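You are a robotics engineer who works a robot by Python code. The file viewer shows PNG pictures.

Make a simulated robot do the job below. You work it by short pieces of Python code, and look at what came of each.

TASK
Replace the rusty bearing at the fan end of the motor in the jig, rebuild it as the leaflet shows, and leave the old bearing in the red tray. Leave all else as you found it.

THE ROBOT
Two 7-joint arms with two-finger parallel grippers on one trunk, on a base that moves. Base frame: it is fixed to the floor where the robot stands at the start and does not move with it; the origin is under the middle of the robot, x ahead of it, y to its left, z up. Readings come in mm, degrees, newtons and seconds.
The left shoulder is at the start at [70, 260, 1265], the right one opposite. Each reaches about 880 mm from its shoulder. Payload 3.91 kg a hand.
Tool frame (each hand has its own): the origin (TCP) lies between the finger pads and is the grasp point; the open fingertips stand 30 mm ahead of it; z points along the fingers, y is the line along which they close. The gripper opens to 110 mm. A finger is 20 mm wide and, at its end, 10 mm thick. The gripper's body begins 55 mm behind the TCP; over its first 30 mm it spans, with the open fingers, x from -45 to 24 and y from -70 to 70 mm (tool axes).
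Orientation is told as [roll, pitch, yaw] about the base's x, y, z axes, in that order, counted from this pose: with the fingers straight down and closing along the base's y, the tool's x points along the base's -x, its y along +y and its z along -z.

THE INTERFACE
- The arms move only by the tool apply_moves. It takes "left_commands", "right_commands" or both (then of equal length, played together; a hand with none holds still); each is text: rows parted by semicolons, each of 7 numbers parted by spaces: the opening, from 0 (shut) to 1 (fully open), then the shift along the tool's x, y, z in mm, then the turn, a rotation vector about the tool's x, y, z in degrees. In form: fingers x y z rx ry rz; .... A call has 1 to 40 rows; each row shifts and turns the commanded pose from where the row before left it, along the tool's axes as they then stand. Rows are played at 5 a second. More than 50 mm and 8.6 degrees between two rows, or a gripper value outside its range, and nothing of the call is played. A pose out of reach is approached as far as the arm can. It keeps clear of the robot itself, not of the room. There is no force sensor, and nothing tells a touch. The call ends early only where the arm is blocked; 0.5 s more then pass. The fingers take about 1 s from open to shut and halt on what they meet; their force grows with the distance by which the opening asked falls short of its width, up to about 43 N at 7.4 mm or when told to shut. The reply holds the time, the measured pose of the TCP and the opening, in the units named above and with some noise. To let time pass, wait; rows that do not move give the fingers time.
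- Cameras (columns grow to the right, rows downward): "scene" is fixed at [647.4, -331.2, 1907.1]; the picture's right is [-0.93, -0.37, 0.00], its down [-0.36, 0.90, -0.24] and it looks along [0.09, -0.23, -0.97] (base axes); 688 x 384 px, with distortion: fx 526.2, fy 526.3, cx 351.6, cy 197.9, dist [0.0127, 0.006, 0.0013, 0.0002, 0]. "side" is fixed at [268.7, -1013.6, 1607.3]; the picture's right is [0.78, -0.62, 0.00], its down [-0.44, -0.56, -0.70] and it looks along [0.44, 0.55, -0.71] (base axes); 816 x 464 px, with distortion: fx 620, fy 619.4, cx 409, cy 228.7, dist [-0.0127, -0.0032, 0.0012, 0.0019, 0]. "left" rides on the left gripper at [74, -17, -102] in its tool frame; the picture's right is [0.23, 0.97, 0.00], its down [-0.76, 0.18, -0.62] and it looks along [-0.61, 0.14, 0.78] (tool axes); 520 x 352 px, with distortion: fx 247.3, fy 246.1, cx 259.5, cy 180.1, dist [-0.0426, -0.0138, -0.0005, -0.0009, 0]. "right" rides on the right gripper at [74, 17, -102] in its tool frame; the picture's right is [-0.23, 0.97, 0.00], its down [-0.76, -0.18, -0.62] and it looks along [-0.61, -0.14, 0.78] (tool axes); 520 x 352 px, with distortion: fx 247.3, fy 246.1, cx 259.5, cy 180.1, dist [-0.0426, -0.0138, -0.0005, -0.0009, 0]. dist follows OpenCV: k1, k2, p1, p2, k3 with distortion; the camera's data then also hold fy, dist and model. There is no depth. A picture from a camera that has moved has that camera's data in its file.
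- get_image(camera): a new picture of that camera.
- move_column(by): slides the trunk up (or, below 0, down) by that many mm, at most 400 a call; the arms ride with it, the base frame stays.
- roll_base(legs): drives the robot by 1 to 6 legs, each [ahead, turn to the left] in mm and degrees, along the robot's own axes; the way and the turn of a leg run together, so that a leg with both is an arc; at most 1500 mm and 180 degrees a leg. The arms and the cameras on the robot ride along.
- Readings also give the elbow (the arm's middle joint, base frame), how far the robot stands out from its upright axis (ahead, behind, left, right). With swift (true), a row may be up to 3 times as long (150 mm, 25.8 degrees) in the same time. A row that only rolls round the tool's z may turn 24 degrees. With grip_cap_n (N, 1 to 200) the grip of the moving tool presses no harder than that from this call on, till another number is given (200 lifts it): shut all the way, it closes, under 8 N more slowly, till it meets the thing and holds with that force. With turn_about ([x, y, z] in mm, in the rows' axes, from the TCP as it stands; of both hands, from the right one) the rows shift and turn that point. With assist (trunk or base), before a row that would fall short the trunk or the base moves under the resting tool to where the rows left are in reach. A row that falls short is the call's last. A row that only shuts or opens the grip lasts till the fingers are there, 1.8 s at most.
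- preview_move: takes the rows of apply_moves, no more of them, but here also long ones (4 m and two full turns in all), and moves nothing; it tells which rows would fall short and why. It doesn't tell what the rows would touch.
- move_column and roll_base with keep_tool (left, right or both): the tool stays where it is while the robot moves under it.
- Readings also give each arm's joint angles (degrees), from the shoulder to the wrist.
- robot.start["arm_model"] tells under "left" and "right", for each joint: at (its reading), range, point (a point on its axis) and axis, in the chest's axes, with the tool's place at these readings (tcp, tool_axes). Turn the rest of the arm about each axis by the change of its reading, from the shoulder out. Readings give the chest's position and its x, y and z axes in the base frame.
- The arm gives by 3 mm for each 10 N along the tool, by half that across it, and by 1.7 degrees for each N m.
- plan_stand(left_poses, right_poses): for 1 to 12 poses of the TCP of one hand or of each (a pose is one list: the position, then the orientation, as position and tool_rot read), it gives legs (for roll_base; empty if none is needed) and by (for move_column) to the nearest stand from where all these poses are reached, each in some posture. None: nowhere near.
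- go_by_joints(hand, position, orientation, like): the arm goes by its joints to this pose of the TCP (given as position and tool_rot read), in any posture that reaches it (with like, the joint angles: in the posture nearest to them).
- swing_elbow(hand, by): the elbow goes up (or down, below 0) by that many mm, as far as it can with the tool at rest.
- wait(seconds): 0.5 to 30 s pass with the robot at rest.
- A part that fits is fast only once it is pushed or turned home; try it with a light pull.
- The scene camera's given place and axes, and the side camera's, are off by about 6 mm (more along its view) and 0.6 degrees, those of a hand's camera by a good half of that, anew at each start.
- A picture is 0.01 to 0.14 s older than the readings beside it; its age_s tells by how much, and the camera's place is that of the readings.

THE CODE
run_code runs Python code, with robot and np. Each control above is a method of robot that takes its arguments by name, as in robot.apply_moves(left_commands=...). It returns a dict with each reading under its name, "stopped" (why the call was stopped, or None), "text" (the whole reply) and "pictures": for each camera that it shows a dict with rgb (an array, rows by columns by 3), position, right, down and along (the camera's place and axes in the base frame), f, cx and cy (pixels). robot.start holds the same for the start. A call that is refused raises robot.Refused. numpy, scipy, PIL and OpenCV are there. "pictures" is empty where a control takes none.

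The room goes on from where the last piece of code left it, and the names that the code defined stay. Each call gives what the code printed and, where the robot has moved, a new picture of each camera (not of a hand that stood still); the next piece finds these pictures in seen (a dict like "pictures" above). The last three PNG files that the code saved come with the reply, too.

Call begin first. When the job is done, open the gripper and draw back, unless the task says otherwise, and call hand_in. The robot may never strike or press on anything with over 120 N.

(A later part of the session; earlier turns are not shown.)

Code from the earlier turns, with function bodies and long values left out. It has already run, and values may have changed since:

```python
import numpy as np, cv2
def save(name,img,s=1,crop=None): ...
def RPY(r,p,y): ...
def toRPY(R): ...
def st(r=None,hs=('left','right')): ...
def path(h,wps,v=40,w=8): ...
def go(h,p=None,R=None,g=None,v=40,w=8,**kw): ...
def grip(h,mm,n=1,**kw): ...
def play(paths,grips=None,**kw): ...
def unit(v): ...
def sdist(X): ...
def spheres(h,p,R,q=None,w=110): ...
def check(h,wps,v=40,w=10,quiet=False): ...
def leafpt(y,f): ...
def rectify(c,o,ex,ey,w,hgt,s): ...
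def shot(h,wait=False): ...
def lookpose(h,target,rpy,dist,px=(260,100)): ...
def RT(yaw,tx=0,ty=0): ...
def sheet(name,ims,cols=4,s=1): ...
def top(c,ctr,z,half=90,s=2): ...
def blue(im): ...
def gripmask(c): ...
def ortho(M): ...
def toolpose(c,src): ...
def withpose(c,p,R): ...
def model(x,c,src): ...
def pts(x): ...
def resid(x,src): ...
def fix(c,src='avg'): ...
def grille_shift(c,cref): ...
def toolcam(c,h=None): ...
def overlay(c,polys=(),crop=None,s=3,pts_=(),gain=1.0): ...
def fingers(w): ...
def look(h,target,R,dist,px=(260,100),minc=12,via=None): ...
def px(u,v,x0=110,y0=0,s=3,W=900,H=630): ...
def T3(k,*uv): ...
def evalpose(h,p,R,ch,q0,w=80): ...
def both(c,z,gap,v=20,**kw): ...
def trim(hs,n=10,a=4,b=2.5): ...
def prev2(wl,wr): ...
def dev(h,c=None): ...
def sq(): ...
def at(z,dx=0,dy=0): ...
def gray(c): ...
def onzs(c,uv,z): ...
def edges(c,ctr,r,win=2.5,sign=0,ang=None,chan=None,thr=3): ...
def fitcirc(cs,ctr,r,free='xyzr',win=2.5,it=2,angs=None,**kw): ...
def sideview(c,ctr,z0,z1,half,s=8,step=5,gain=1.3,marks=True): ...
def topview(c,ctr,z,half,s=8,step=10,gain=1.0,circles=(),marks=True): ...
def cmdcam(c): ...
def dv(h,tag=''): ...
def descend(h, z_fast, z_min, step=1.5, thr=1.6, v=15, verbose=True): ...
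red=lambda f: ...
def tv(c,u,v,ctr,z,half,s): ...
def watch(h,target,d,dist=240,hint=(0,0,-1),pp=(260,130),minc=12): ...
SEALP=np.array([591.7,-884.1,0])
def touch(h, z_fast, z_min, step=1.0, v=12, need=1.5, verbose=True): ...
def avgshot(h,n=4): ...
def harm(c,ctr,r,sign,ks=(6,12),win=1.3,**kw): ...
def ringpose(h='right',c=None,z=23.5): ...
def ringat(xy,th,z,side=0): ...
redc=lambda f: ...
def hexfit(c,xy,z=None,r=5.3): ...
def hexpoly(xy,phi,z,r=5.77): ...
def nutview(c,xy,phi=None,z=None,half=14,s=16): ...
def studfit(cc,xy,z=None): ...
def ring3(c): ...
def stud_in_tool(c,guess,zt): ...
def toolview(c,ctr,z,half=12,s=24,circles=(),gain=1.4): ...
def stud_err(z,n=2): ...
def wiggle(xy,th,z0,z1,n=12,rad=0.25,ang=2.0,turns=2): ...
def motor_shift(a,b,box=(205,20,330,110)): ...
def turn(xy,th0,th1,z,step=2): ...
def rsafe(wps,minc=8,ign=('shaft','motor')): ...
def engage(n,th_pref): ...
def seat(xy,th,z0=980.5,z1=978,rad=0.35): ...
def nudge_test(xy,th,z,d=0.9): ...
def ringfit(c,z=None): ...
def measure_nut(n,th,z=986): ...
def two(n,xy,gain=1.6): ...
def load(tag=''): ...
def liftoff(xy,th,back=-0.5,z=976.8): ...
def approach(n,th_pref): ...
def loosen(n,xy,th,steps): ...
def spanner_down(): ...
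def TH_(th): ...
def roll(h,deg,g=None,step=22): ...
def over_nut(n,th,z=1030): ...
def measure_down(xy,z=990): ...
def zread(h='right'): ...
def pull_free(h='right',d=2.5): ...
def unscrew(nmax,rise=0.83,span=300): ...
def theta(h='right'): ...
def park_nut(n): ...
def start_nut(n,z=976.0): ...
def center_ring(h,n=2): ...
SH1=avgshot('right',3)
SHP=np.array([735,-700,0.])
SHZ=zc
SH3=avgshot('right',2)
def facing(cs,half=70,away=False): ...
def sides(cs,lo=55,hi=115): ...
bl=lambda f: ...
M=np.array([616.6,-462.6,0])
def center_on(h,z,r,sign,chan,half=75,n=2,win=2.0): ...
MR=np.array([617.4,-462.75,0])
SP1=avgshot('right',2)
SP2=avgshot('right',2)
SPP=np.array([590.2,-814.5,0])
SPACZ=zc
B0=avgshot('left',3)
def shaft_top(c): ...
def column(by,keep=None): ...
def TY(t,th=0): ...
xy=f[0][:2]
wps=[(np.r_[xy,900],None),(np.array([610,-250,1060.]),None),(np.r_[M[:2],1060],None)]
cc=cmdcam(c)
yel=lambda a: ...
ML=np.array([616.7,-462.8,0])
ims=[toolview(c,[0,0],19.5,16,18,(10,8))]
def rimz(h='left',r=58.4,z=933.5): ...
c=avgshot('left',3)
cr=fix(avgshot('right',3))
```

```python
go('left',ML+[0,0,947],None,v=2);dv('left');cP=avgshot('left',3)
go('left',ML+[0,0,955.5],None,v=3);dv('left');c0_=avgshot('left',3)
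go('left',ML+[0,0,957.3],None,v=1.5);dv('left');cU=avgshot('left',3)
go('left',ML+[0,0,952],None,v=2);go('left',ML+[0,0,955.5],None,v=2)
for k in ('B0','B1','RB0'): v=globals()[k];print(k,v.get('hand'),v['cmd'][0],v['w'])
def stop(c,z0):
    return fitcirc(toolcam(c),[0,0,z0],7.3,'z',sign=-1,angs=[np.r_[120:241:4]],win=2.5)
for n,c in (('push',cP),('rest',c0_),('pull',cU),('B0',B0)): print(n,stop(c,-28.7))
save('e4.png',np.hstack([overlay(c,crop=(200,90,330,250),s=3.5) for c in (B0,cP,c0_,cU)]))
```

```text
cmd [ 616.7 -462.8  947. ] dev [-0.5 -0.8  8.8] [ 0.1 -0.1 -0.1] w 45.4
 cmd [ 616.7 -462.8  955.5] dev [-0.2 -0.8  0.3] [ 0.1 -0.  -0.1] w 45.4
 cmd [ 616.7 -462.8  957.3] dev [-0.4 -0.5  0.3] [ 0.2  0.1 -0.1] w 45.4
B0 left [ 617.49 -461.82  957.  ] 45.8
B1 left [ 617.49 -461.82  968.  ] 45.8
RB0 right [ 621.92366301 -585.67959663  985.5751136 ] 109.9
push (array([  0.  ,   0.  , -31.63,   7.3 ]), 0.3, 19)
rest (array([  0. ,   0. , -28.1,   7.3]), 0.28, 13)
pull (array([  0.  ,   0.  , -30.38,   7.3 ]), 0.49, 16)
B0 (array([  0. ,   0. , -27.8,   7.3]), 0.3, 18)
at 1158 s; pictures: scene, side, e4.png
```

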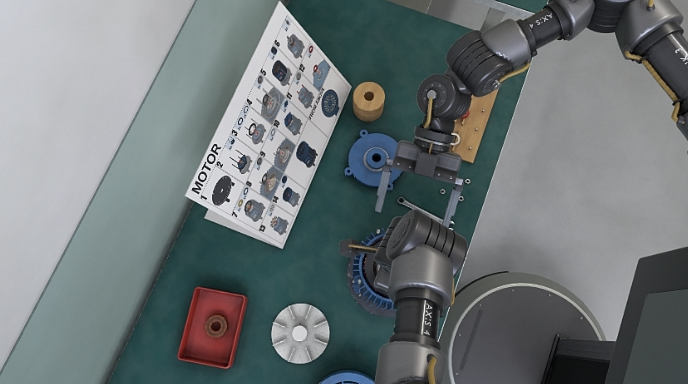

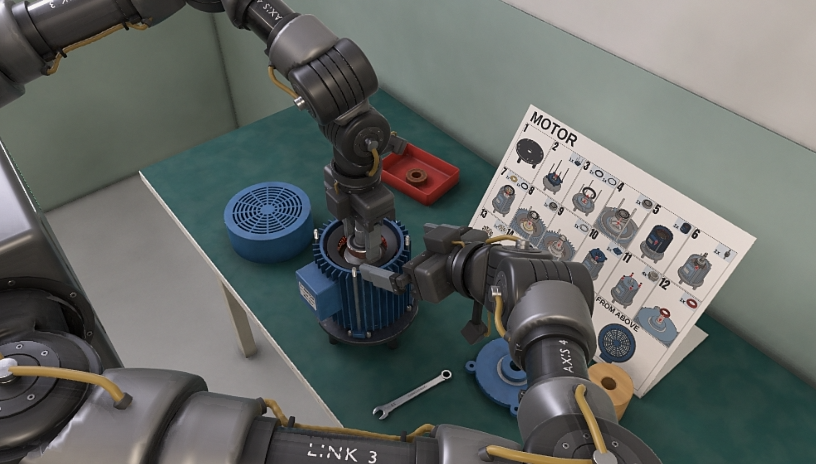

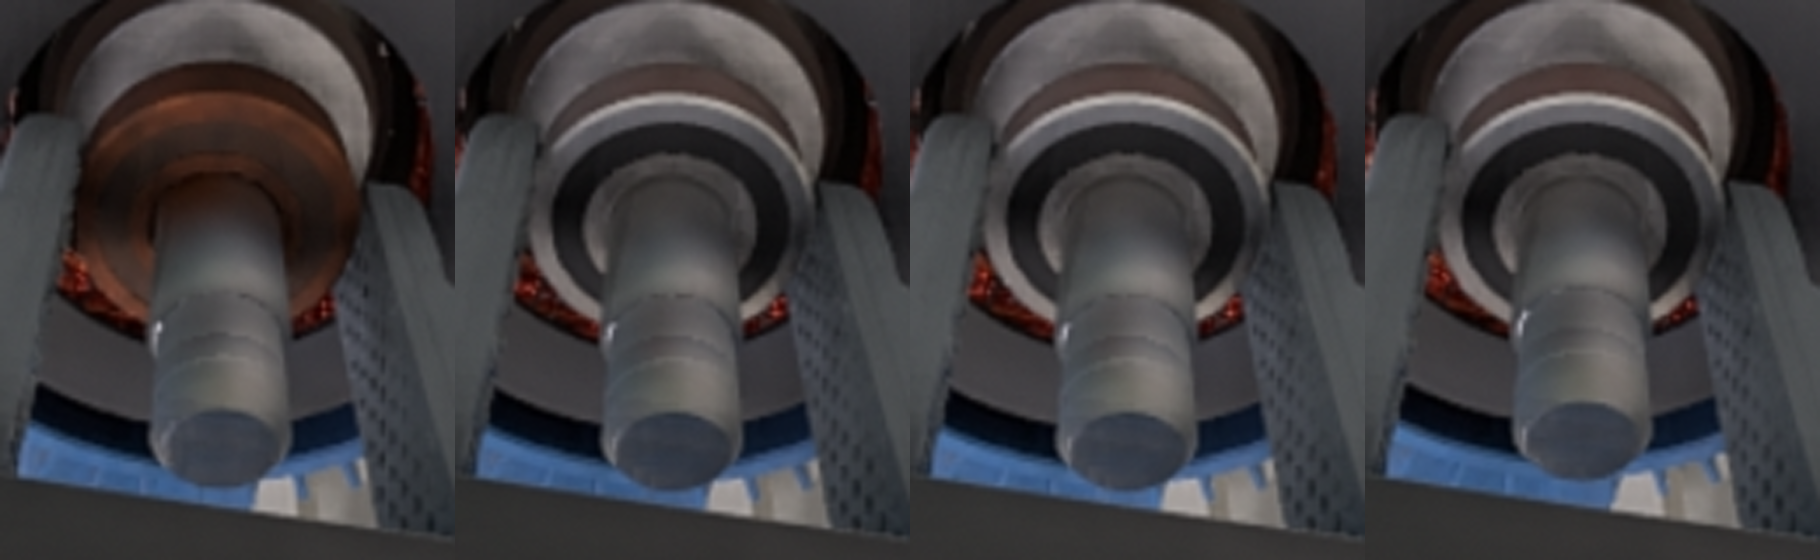

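```python
go('left',ML+[0,0,946],None,v=3);dv('left');go('left',ML+[0,0,955.3],None,v=3);dv('left')
grip('left',53,3);go('left',ML+[0,0,975],None,v=6);go('left',ML+[0,0,1030],None,v=15)
c=avgshot('left',3);cc=cmdcam(c);cr=fix(avgshot('right',3))
print(fitcirc(cc,at(936.5),23.3,'xyz',sign=-1,angs=[np.r_[-130:131:4]],win=1.5))
save('e5.png',np.hstack([topview(cc,M,936.5,32,10,circles=(23.5,10)),sideview(cr,M,916,980,32,10,gain=1.4)]))
go('left',[620,-300,1070],None,v=30)
```

```text
cmd [ 616.7 -462.8  946. ] dev [ 0.  -0.3  9.2] [ 0.1 -0.2 -0.1] w 45.4
 cmd [ 616.7 -462.8  955.3] dev [-0.3 -0.5  0.6] [ 0.2 -0.  -0.1] w 45.4
(array([ 618.1 , -462.86,  936.74,   23.3 ]), 0.12, 66)
at 1166 s; pictures: scene, left, side, e5.png
```

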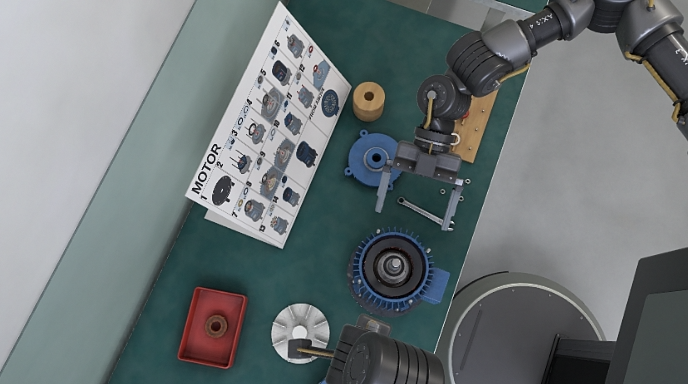

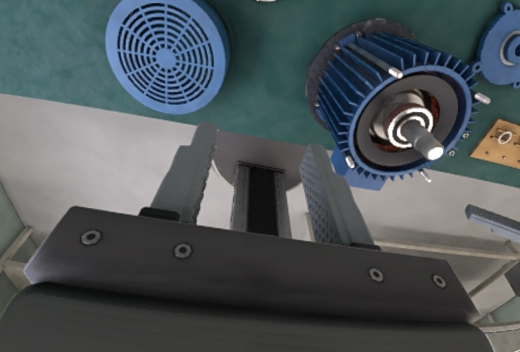

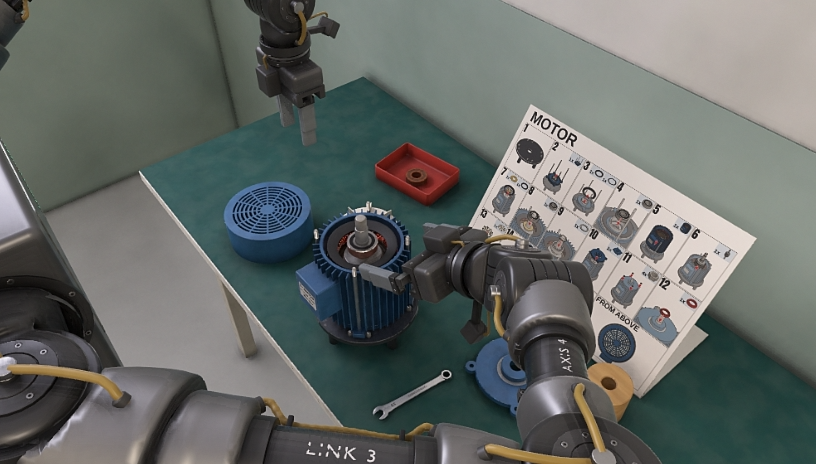

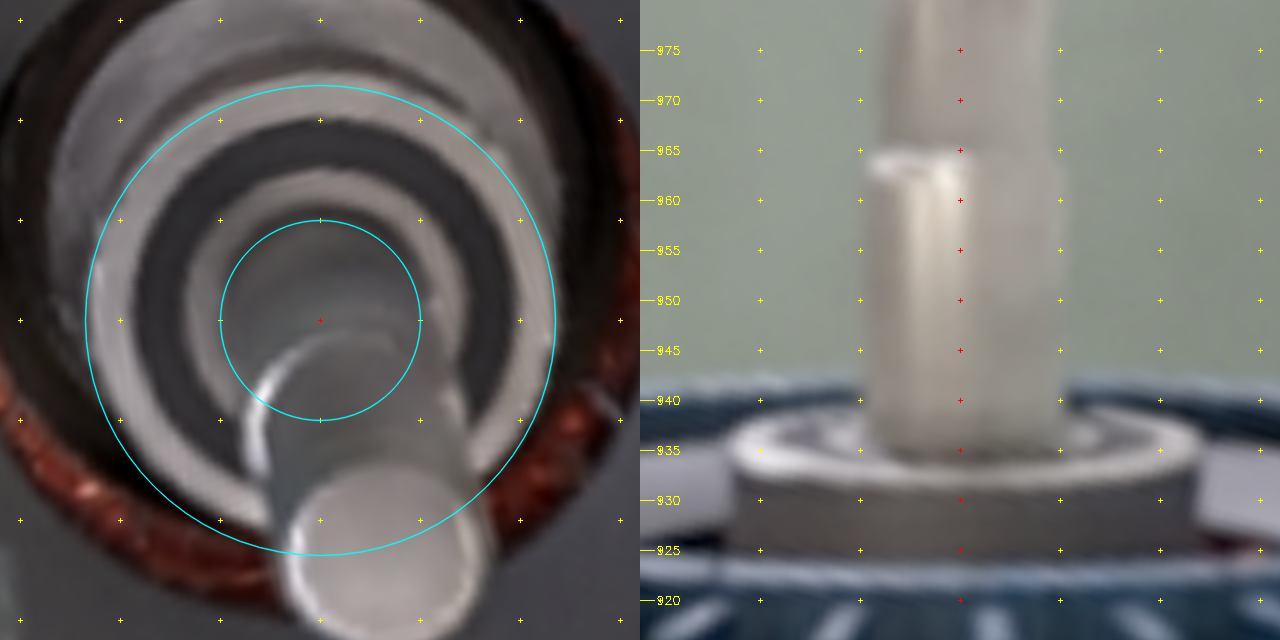

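```python
print(SPP,SEALP,SPACZ,SHP,SHZ,MR)
wps=[(np.array([610,-660,1010.]),None),(np.r_[SPP[:2],930],RPY(0,0,90)),(np.r_[SPP[:2],815],None)]
check('right',wps);rsafe(wps);play({'right':path('right',wps,v=30)},{'right':38/110})
go('right',np.r_[SPP[:2],797],None,v=8)
c=avgshot('right',3);cc=cmdcam(c)
for k in ('SP0','SP1','SP2'): v=globals()[k];print(k,v['cmd'][0],v['w'])
print(fitcirc(cc,np.r_[SPP[:2],754.5],15,'xyz',sign=-1,win=2.5,angs=[np.r_[0:360:5]]))
save('f1.png',np.hstack([topview(cc,SPP,754.5,30,10,circles=(15,10)),toolview(SP1,[0,0],28,30,10,(15,10))]))
```

```text
[ 590.2 -814.5    0. ] [ 591.7 -884.1    0. ] 782.125 [ 735. -700.    0.] 788.5 [ 617.4  -462.75    0.  ]
right end [ 590. -814.  815.] [ 0.  0. 90.] ikerr 0.0 margin 11 q [  83.   51. -109.  102.  -67.   -9.   50.] {'motor': 48, 'tbox': 108, 'block': 102, 'tray': 365, 'cowl': 366, 'fan': 317, 'shaft': 93, 'board': 25, 'shield': 55, 'table': 44, 'leaf': 190}
SP0 [ 617.4   -462.75   965.775] 27.7
SP1 [ 617.4   -462.75   972.775] 27.7
SP2 [ 617.4  -462.75 1025.  ] 27.7
(array([ 588.98, -814.08,  753.89,   15.  ]), 0.1, 72)
at 1171 s; pictures: scene, right, side, f1.png
```

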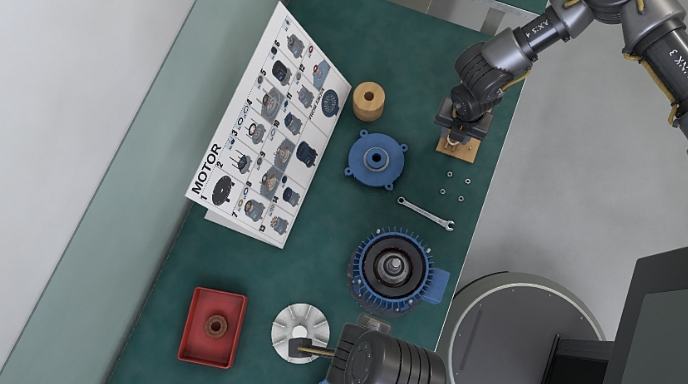

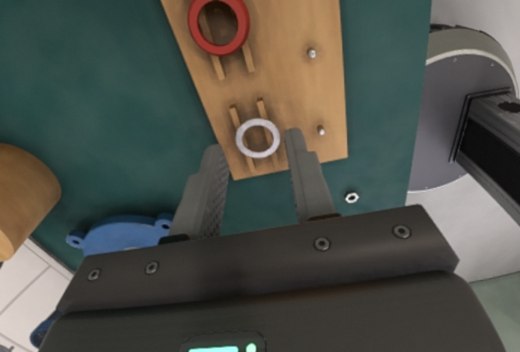

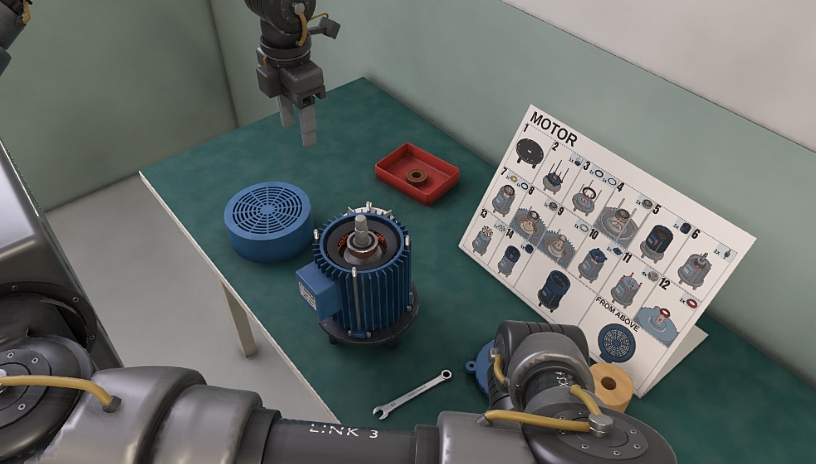

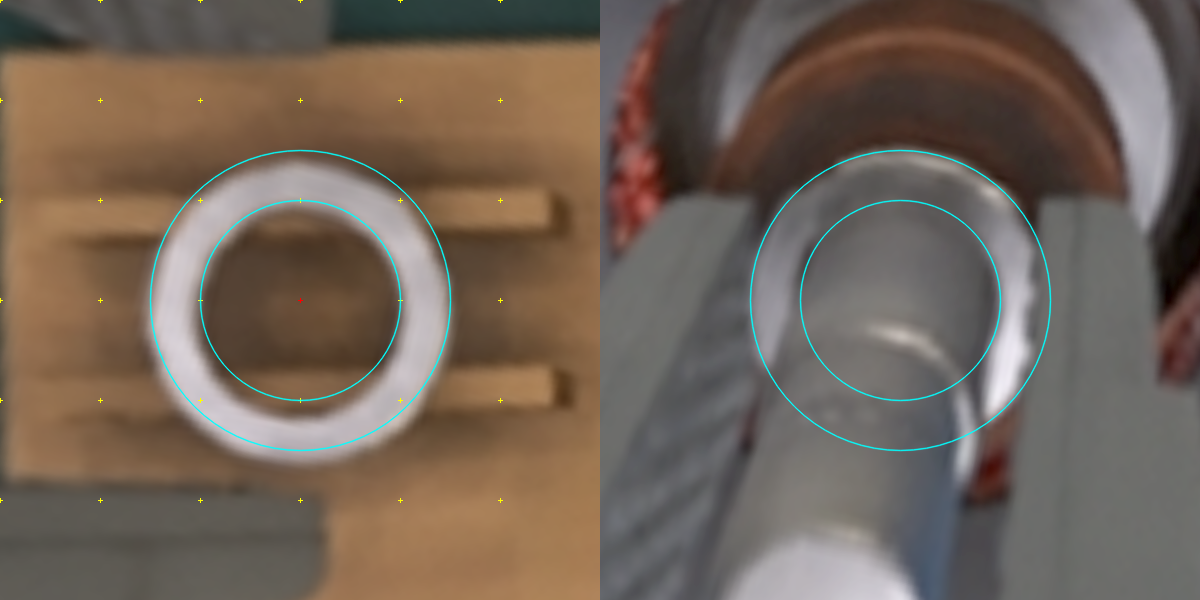

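```python
go('right',[589.0,-814.1,788],None,v=4)
cc=cmdcam(avgshot('right',3));f=fitcirc(cc,[589,-814.1,754.2],15,'xy',sign=-1,win=2,angs=[np.r_[0:360:5]]);print(f);xy=f[0][:2]
assert np.linalg.norm(xy-[589,-814.1])<1.2
go('right',np.r_[xy,781.5],None,v=3);dv('right')
grip('right',0,1);dv('right')
go('right',np.r_[xy,800],None,v=5)
SPN=avgshot('right',4)
print(fitcirc(toolcam(SPN),[0,0,27.3],15,'xyz',sign=-1,angs=[np.r_[-50:51:4,130:231:4]],win=1.5),fitcirc(toolcam(SPN),[0,0,27.3],10.2,'xyr',sign=1,angs=[np.r_[0:360:5]],win=1.5))
save('f2.png',np.hstack([toolview(SPN,[0,0],27.3,25,12,(15,10)),toolview(SP2,[0,0],27.3,25,12,(15,10))]))
```

```text
(array([ 588.84, -814.34,  754.2 ,   15.  ]), 0.1, 72)
 cmd [ 588.8 -814.3  781.5] dev [ 0.7 -0.1 -0.3] [ 0.1 -0.2  0.1] w 38.5
 cmd [ 588.8 -814.3  781.5] dev [ 0.9 -0.2 -0.5] [ 0.1 -0.2  0.1] w 27.5
(array([-0.17, -0.45, 27.66, 15.  ]), 0.12, 52) (array([-0.17, -0.41, 27.3 , 10.48]), 0.1, 72)
at 1176 s; pictures: scene, right, side, f2.png
```

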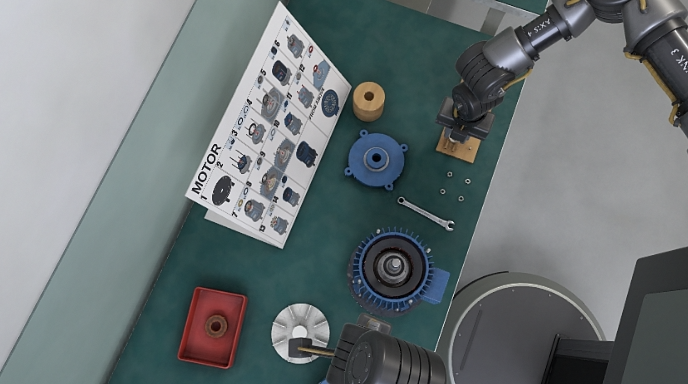

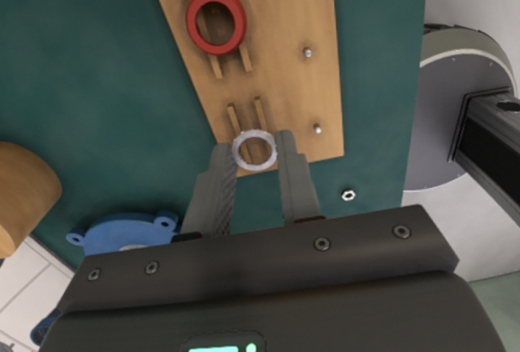

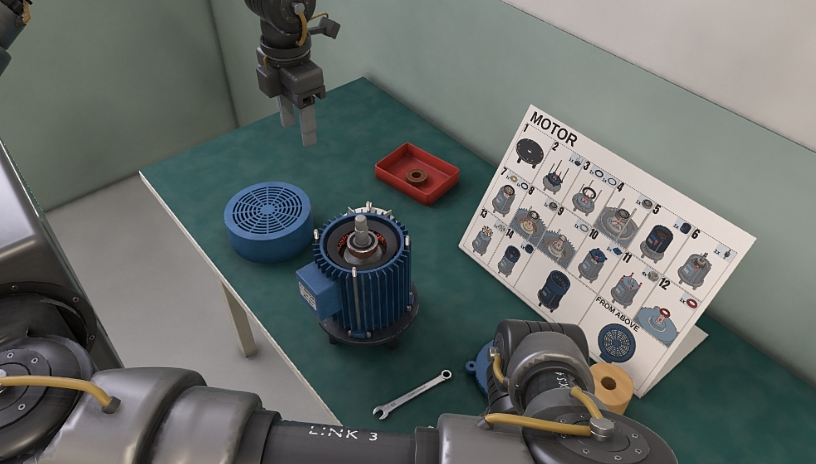

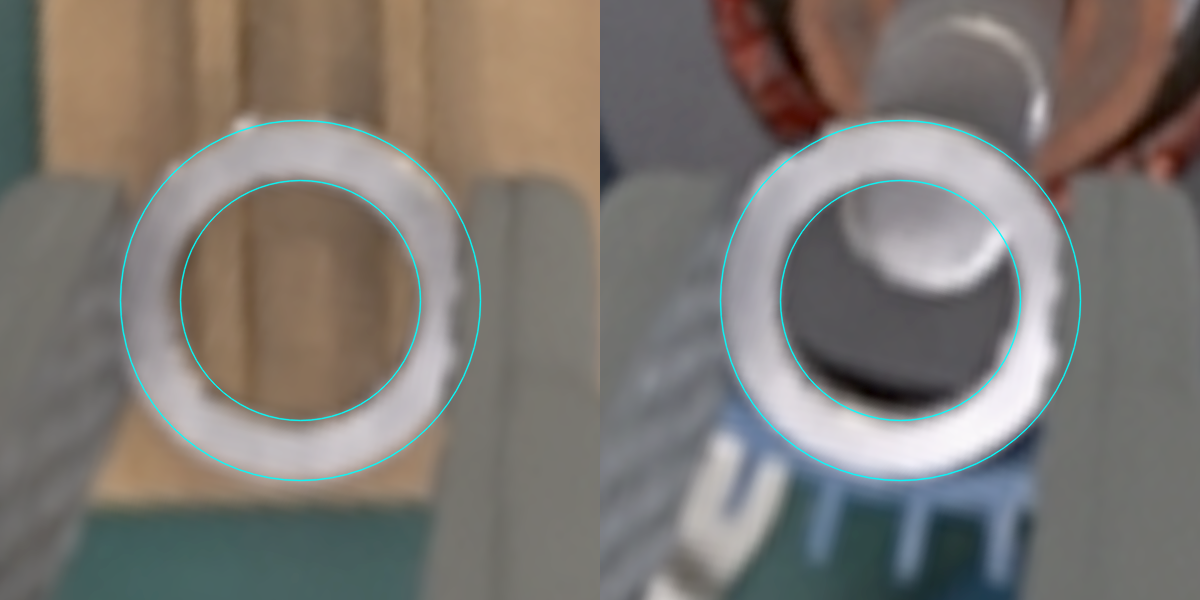

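```python
wps=[(np.r_[xy,900],None),(np.array([600,-650,1050.]),TH_(0)),(np.r_[M[:2],1050],None)]
check('right',wps);rsafe(wps);play({'right':path('right',wps,v=30)})
grip('left',110,1)
print(watch('left',at(965),[0,-1,-0.05],245))
go('right',np.r_[M[:2],1022],None,v=8)
c=avgshot('right',3);cc=cmdcam(c)
print('brg',fitcirc(cc,at(936.5),23.3,'xy',sign=-1,angs=[np.r_[-90:91:4]],win=2))
print('rim',fitcirc(cc,at(933.5),58.4,'xy',sign=1,chan=bl,angs=[np.r_[-100:101:4]]))
cl=fix(avgshot('left',3))
save('f3.png',np.hstack([topview(cc,M,936.5,35,10,circles=(23.3,10)),sideview(cl,M,945,1015,35,10,gain=1.4)]));st()
```

```text
right end [ 617. -463. 1050.] [  0.   0. 180.] ikerr 0.0 margin 11 q [ 119.    2. -113.   97.  -65.   26.    5.] {'motor': 63, 'tbox': 114, 'block': 138, 'tray': 362, 'cowl': 292, 'fan': 295, 'shaft': 32, 'board': 43, 'shield': 98, 'table': 62, 'leaf': 243}
True
brg (array([ 616.17, -464.18,  936.5 ,   23.3 ]), 0.13, 46)
rim (array([ 615.98, -462.96,  933.5 ,   58.4 ]), 0.23, 50)
left [622.0, -344.1, 992.7] [-6.7, -60.9, -90.2] w 110.1 err [0.5 0.1 1.1] [-0.  -0.  -0.2] q [78.3, 44.0, -87.2, 104.1, -36.1, 26.9, 64.3]
right [618.5, -461.8, 1021.5] [0.1, 0.0, 180.0] w 27.5 err [ 1.9  0.8 -0.5] [-0.1  0.   0. ] q [115.0, 1.5, -112.1, 96.2, -66.1, 22.6, 4.6]
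at 1188 s; pictures: scene, right, left, side, f3.png
```

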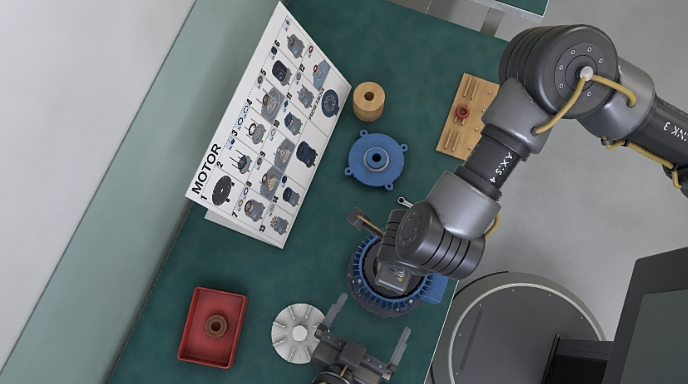

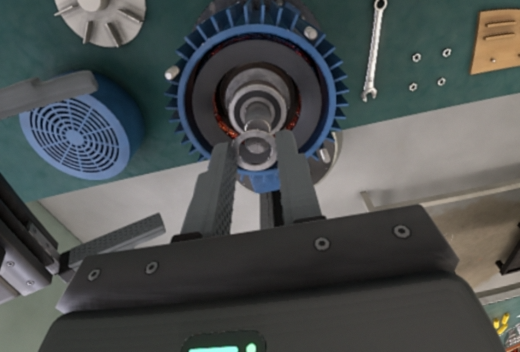

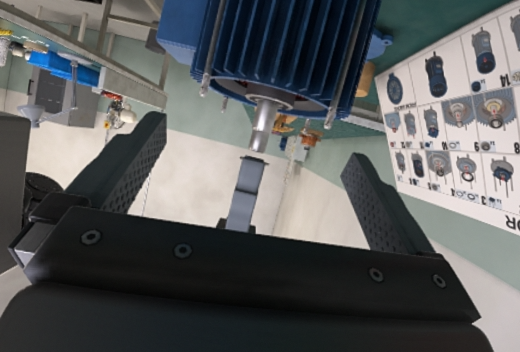

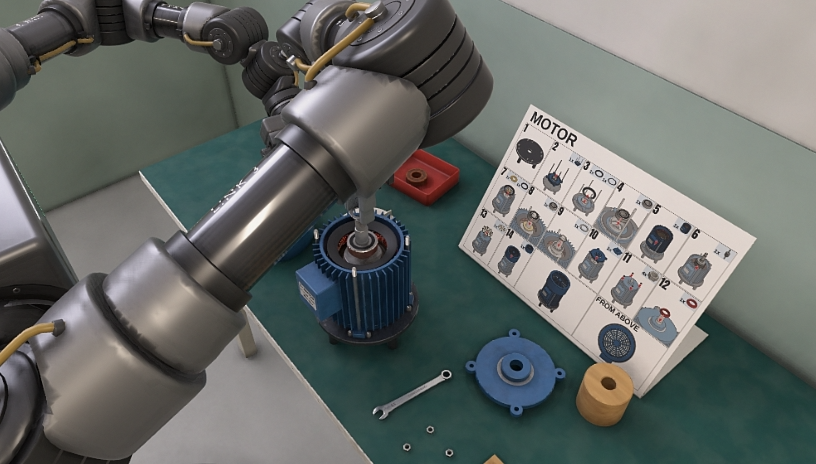

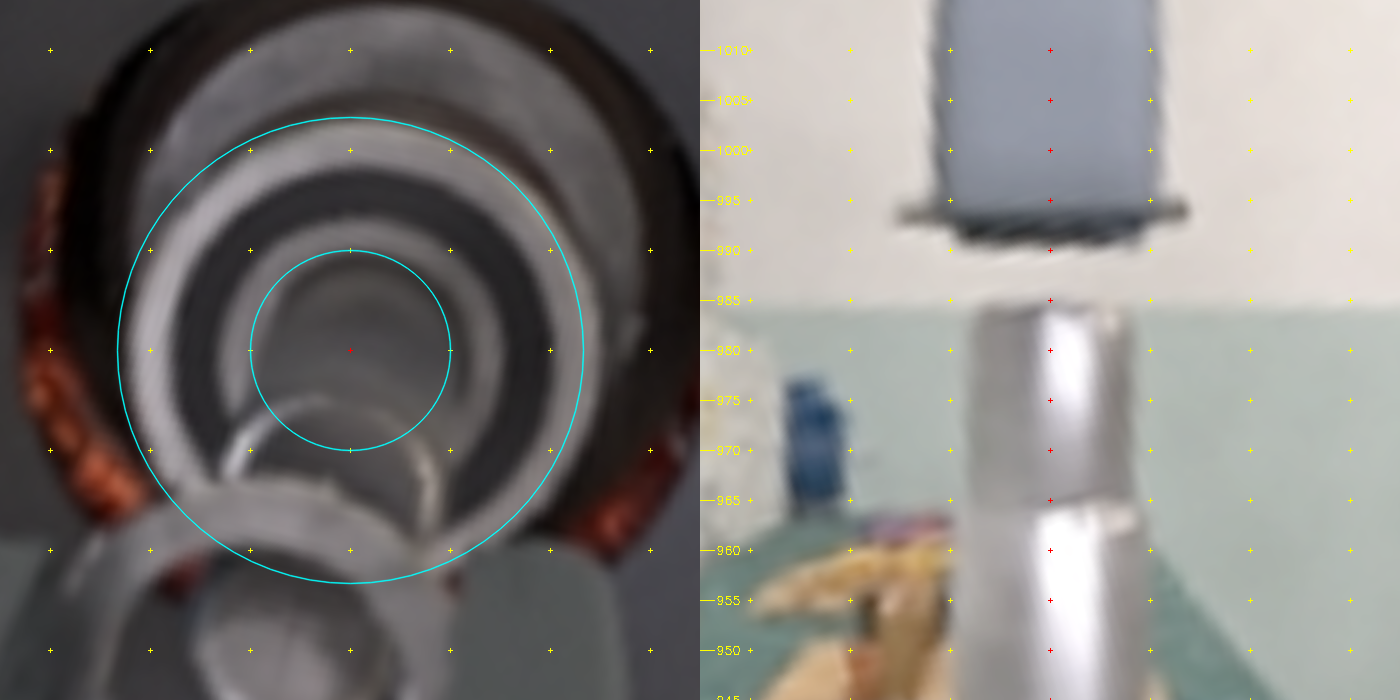

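```python
MR=np.array([616.1,-464.0,0])
go('right',MR+[0,0,1017],None,v=3);go('right',MR+[0,0,1012],None,v=2);dv('right')
c=avgshot('right',4);t=toolcam(c)
print('ring',fitcirc(t,[-0.17,-0.43,27.66],10.5,'xyr',sign=1,win=1.0,angs=[np.r_[0:360:5]]))
print('shaft',fitcirc(t,[-0.17,-0.43,27.5],7.5,'xyr',sign=-1,win=1.5,angs=[np.r_[0:360:5]]))
cl=fix(avgshot('left',3))
save('f4.png',np.hstack([toolview(c,[-0.17,-0.43],27.6,17.5,20,(10.5,8)),sideview(cl,M,965,1000,17.5,20,gain=1.4)]))
```

```text
cmd [ 616.1 -464.  1012. ] dev [ 0.7  0.3 -1.3] [-0.1 -0.  -0.1] w 27.5
ring (array([-0.42, -0.52, 27.66, 10.46]), 0.13, 71)
shaft (array([-1.94, -0.48, 27.5 ,  7.25]), 0.08, 72)
at 1190 s; pictures: scene, right, side, f4.png
```

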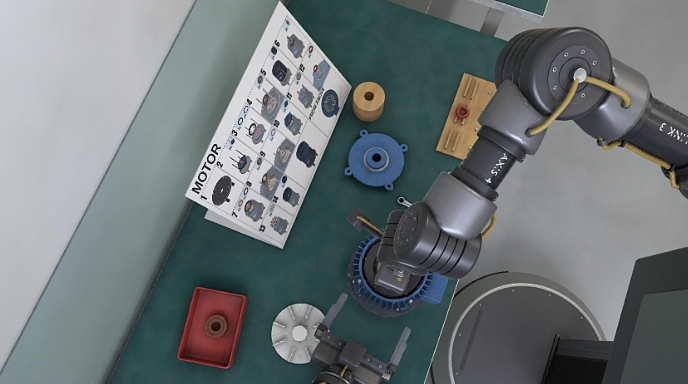

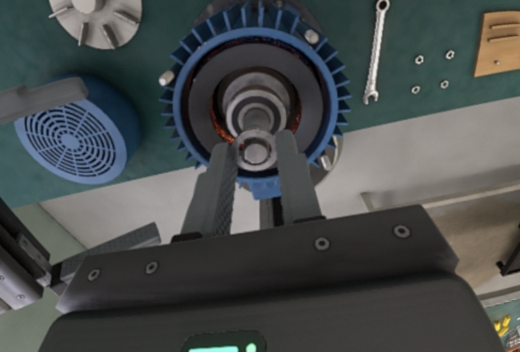

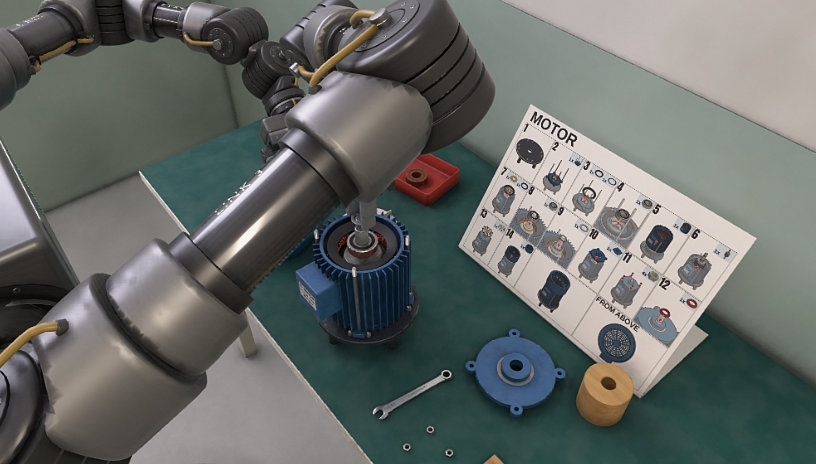

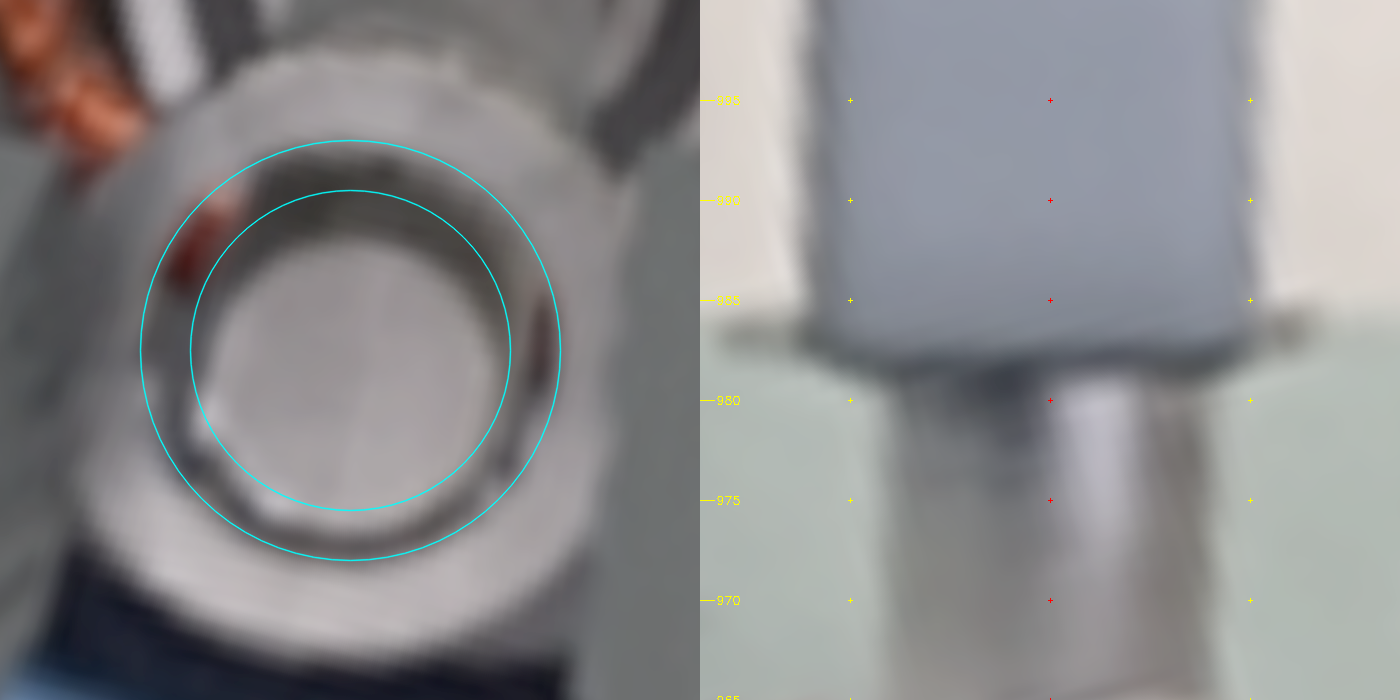

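```python
MR=np.array([614.8,-464.0,0])
go('right',MR+[0,0,1010],None,v=2);go('right',MR+[0,0,999],None,v=4);dv('right')
cl=fix(avgshot('left',3));ims=[sideview(cl,M,950,985,17.5,16,gain=1.4)]
c=avgshot('right',3);ims.append(toolview(c,[-0.17,-0.43],27.6,17.5,16,(10.5,8)))
print('brg',fitcirc(cmdcam(c),at(936.5),23.3,'xy',sign=-1,angs=[np.r_[-70:71:4]],win=2))
save('f5.png',np.hstack(ims))
```

```text
cmd [ 614.8 -464.   999. ] dev [ 1.8  0.4 -1.1] [-0.1  0.  -0. ] w 27.5
brg (array([ 615.69, -464.11,  936.5 ,   23.3 ]), 0.07, 36)
at 1193 s; pictures: scene, right, side, f5.png
```

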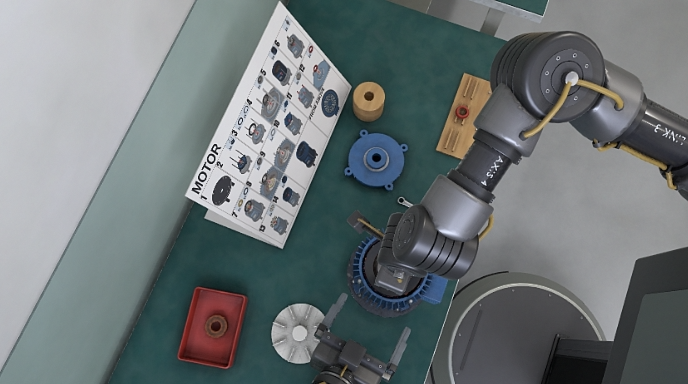

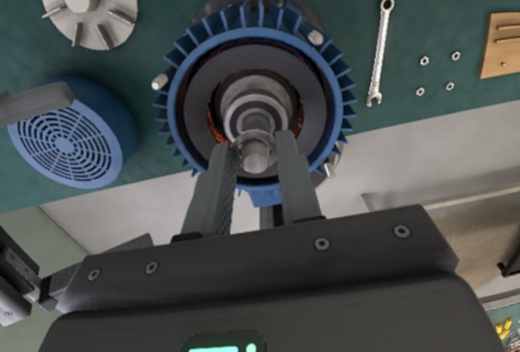

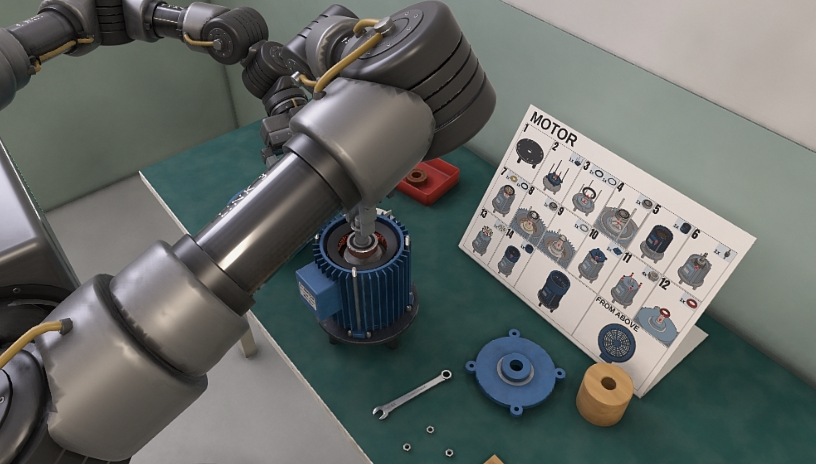

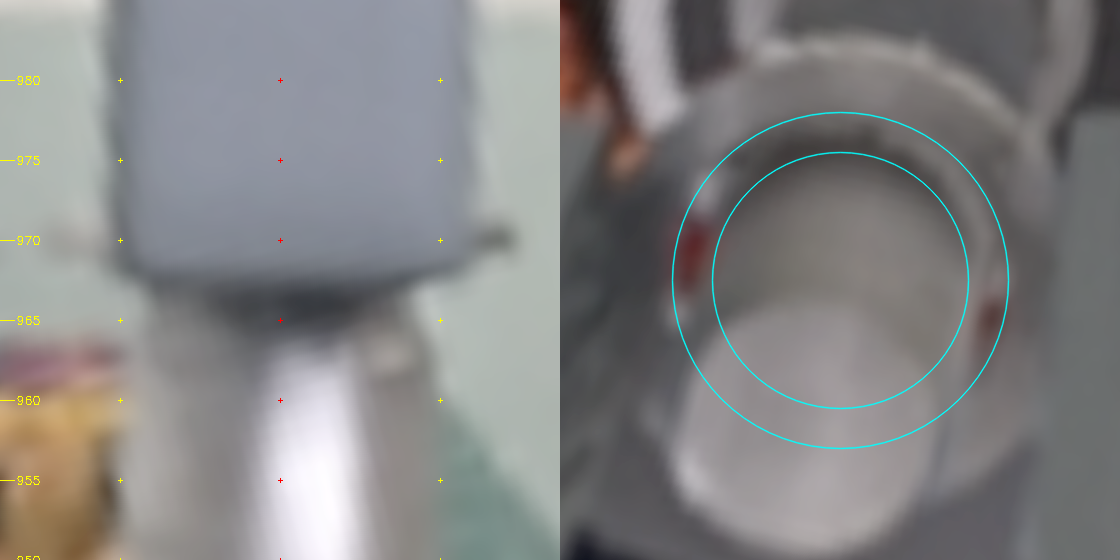

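```python
MR=np.array([615.0,-464.1,0]);ims=[]
for z in (995,993,991,988):
    go('right',MR+[0,0,z],None,v=1.5);e=dv('right')
    if e[2]>0.8: break
c=avgshot('right',3);ims.append(toolview(c,[-0.17,-0.43],27.6,17.5,14,(10.5,15)));cl=fix(avgshot('left',3));ims.append(sideview(cl,M,935,970,17.5,14,gain=1.4))
if e[2]<0.8:
    zc,hit=touch('right',970,964,step=0.7,v=4);print(zc,hit)
    c=avgshot('right',3);ims.append(toolview(c,[-0.17,-0.43],27.6,17.5,14,(10.5,15)));cl=fix(avgshot('left',3));ims.append(sideview(cl,M,925,960,17.5,14,gain=1.4))
save('f6.png',np.hstack(ims))
```

```text
cmd [ 615.  -464.1  995. ] dev [ 1.   1.3 -0.6] [-0.1  0.  -0.1] w 27.5
 cmd [ 615.  -464.1  993. ] dev [ 0.7  0.9 -1. ] [-0.1  0.  -0.1] w 27.5
 cmd [ 615.  -464.1  991. ] dev [ 1.1 -0.7 -1.3] [-0.1  0.1 -0.1] w 27.5
 cmd [ 615.  -464.1  988. ] dev [ 1.7  0.8 -0.8] [-0.1  0.1 -0.1] w 27.5
touch [(970.0, 968.7), (969.3, 968.9), (968.6, 967.5), (967.9, 967.5), (967.2, 966.9), (966.5, 966.9), (965.8, 966.8), (965.1, 966.9)] True
967.5499999999998 True
at 1202 s; pictures: scene, right, side, f6.png
```

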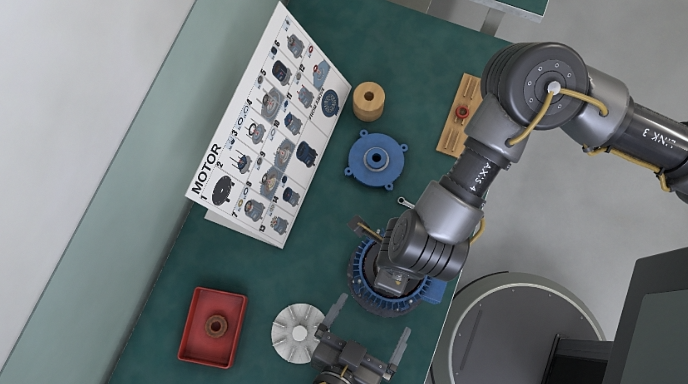

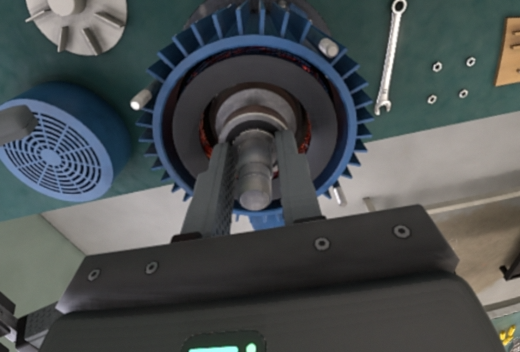

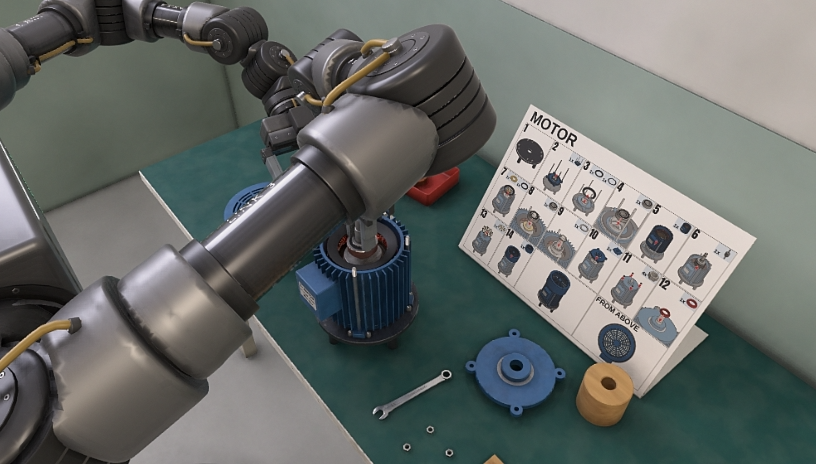

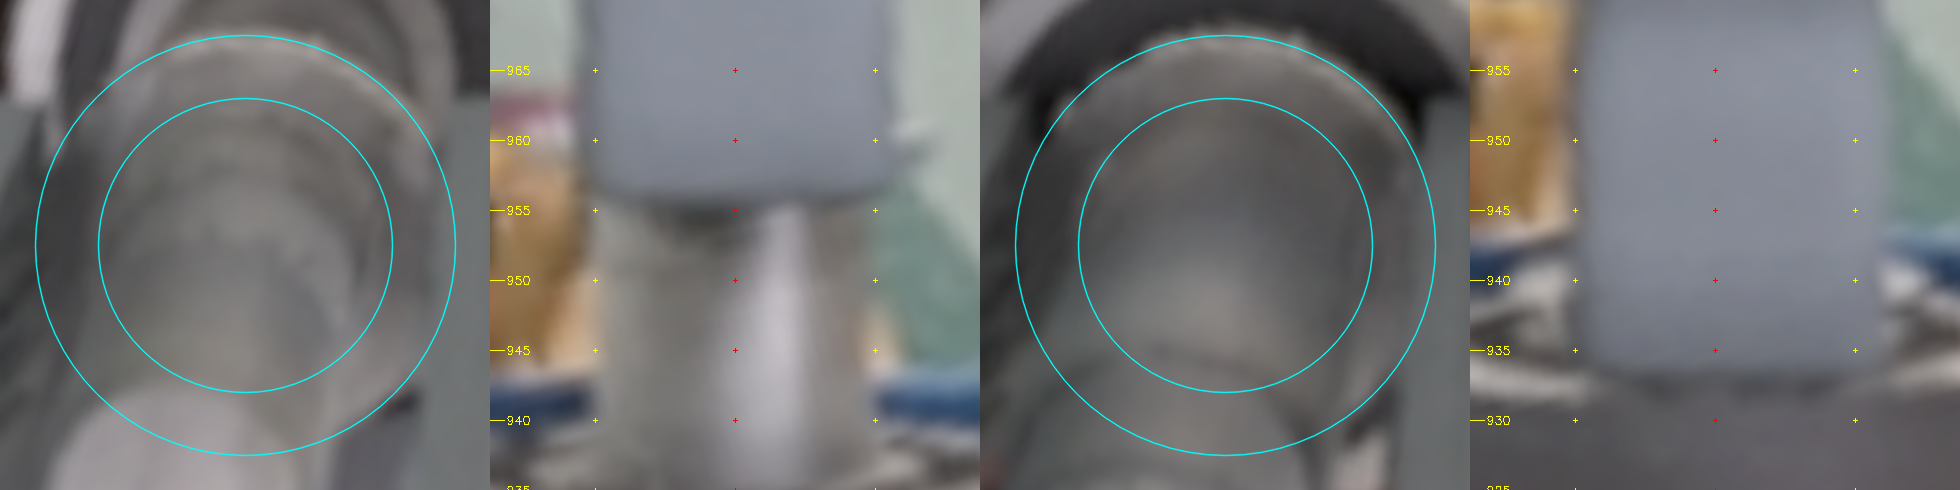

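```python
go('right',MR+[0,0,967.7],None,v=2);grip('right',38,3)
go('right',MR+[0,0,985],None,v=6);go('right',MR+[0,0,1030],None,v=15)
c=avgshot('right',3);cc=cmdcam(c);cl=fix(avgshot('left',4))
print(fitcirc(cc,at(938.5),15,'xyz',sign=-1,angs=[np.r_[-90:91:4]],win=1.5))
save('f7.png',np.hstack([topview(cc,M,938.5,28,12,circles=(15,23.5)),sideview(cl,M,920,976,28,12,gain=1.4)]))
```

```text
(array([ 616.98, -463.95,  941.82,   15.  ]), 0.09, 46)
at 1207 s; pictures: scene, right, side, f7.png
```

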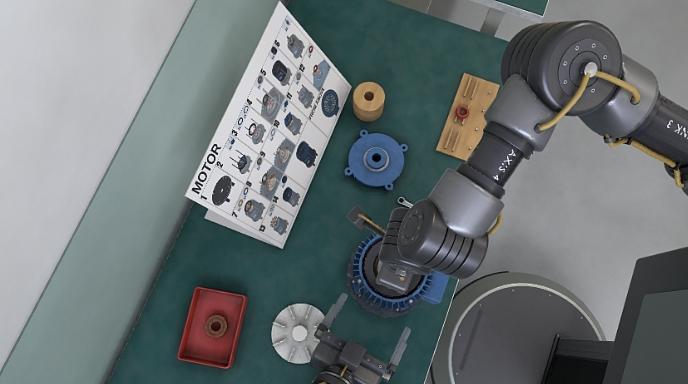

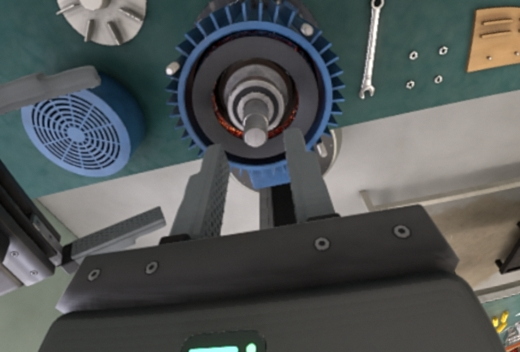

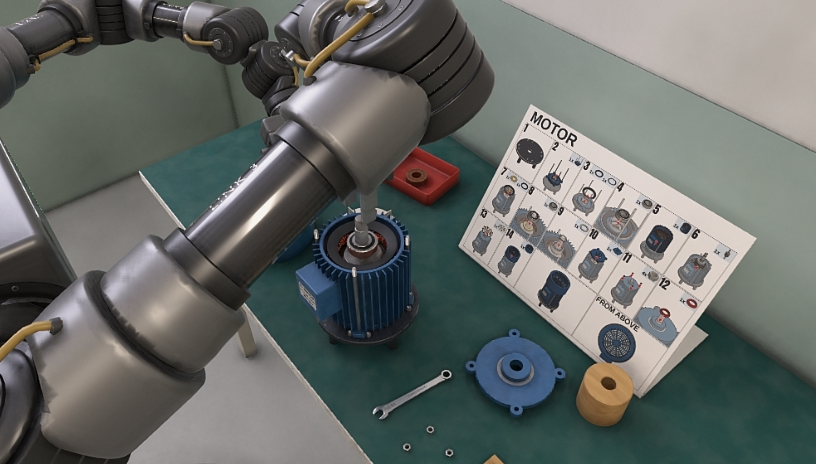

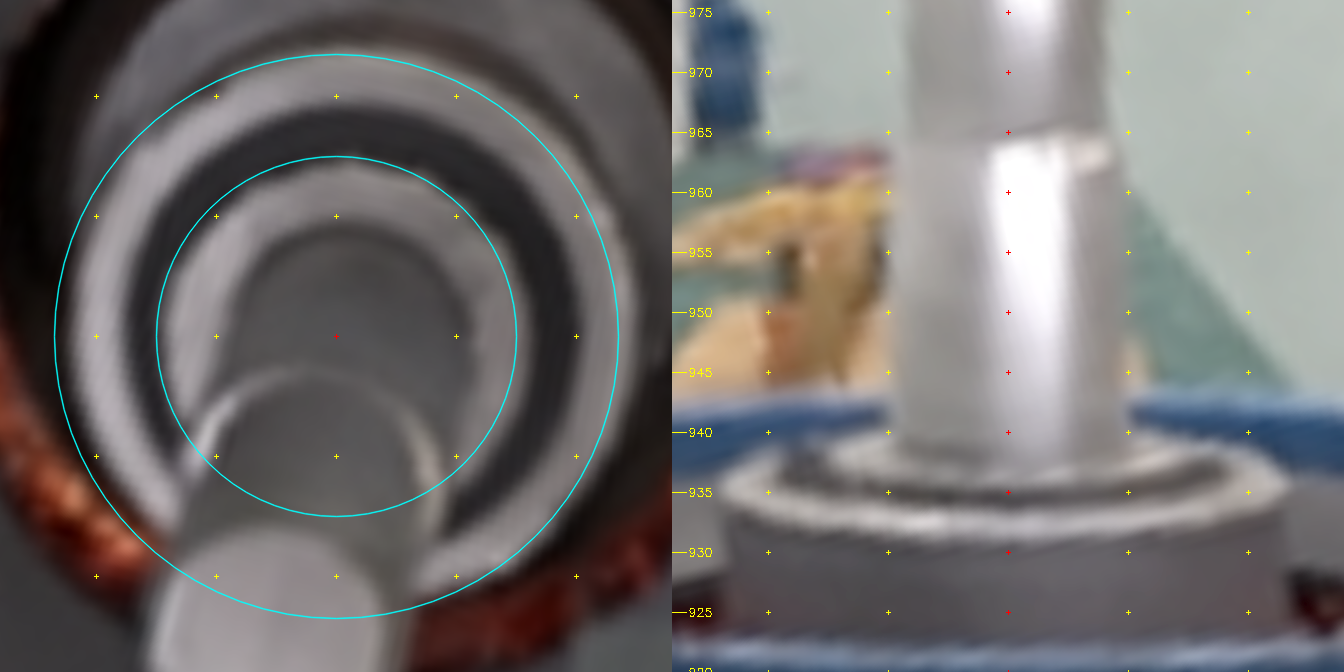

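```python
for k in ('SH0','SH1','SH2','SH3','SH4','SHL0'): v=globals()[k];print(k,v['hand'],v['cmd'][0].round(1),toRPY(v['cmd'][1]).round(2),v['w'])
wps=[(MR+[0,0,1045],None),(np.array([700,-680,1020.]),None),(np.r_[SHP[:2],850],None)]
check('right',wps);rsafe(wps,ign=('shaft','motor','shield'));play({'right':path('right',wps,v=30)},{'right':58/110})
go('right',np.r_[SHP[:2],815],None,v=10)
c=avgshot('right',3);cc=cmdcam(c)
zs=945.1-975.8+788.5
print(fitcirc(cc,np.r_[SHP[:2],zs],29,'xy',sign=-1,chan=red,angs=[np.r_[-70:71:4]]))
save('g1.png',topview(cc,SHP,zs,85,6,circles=(29,)))
save('g2.png',np.hstack([SH1['rgb'],SH3['rgb']]),1.7)
```

```text
SH0 right [ 616.3 -462.9  977. ] [  0.   0. 180.] 55.9
SH1 right [ 615.7 -462.   975.8] [  0.   0. 180.] 47.1
SH2 right [ 615.7 -462.  1060. ] [  0.   0. 180.] 47.1
SH3 right [ 735.  -700.   788.2] [  0.   0. 180.] 47.1
SH4 right [ 735.  -700.   788.2] [  0.   0. 180.] 58.1
SHL0 left [ 621.4 -326.7  973.3] [ -6.72 -62.57 -90.  ] 110.1
right end [ 735. -700.  850.] [  0.   0. 180.] ikerr 0.0 margin 14 q [  90.   23. -114.   69.  -68.    8.  -42.] {'motor': 47, 'tbox': 110, 'block': 73, 'tray': 347, 'cowl': 276, 'fan': 284, 'shaft': 23, 'board': 136, 'shield': 46, 'table': 79, 'leaf': 108}
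(array([ 735.57, -700.97,  757.8 ,   29.  ]), 0.09, 36)
at 1212 s; pictures: scene, right, side, g1.png, g2.png
```

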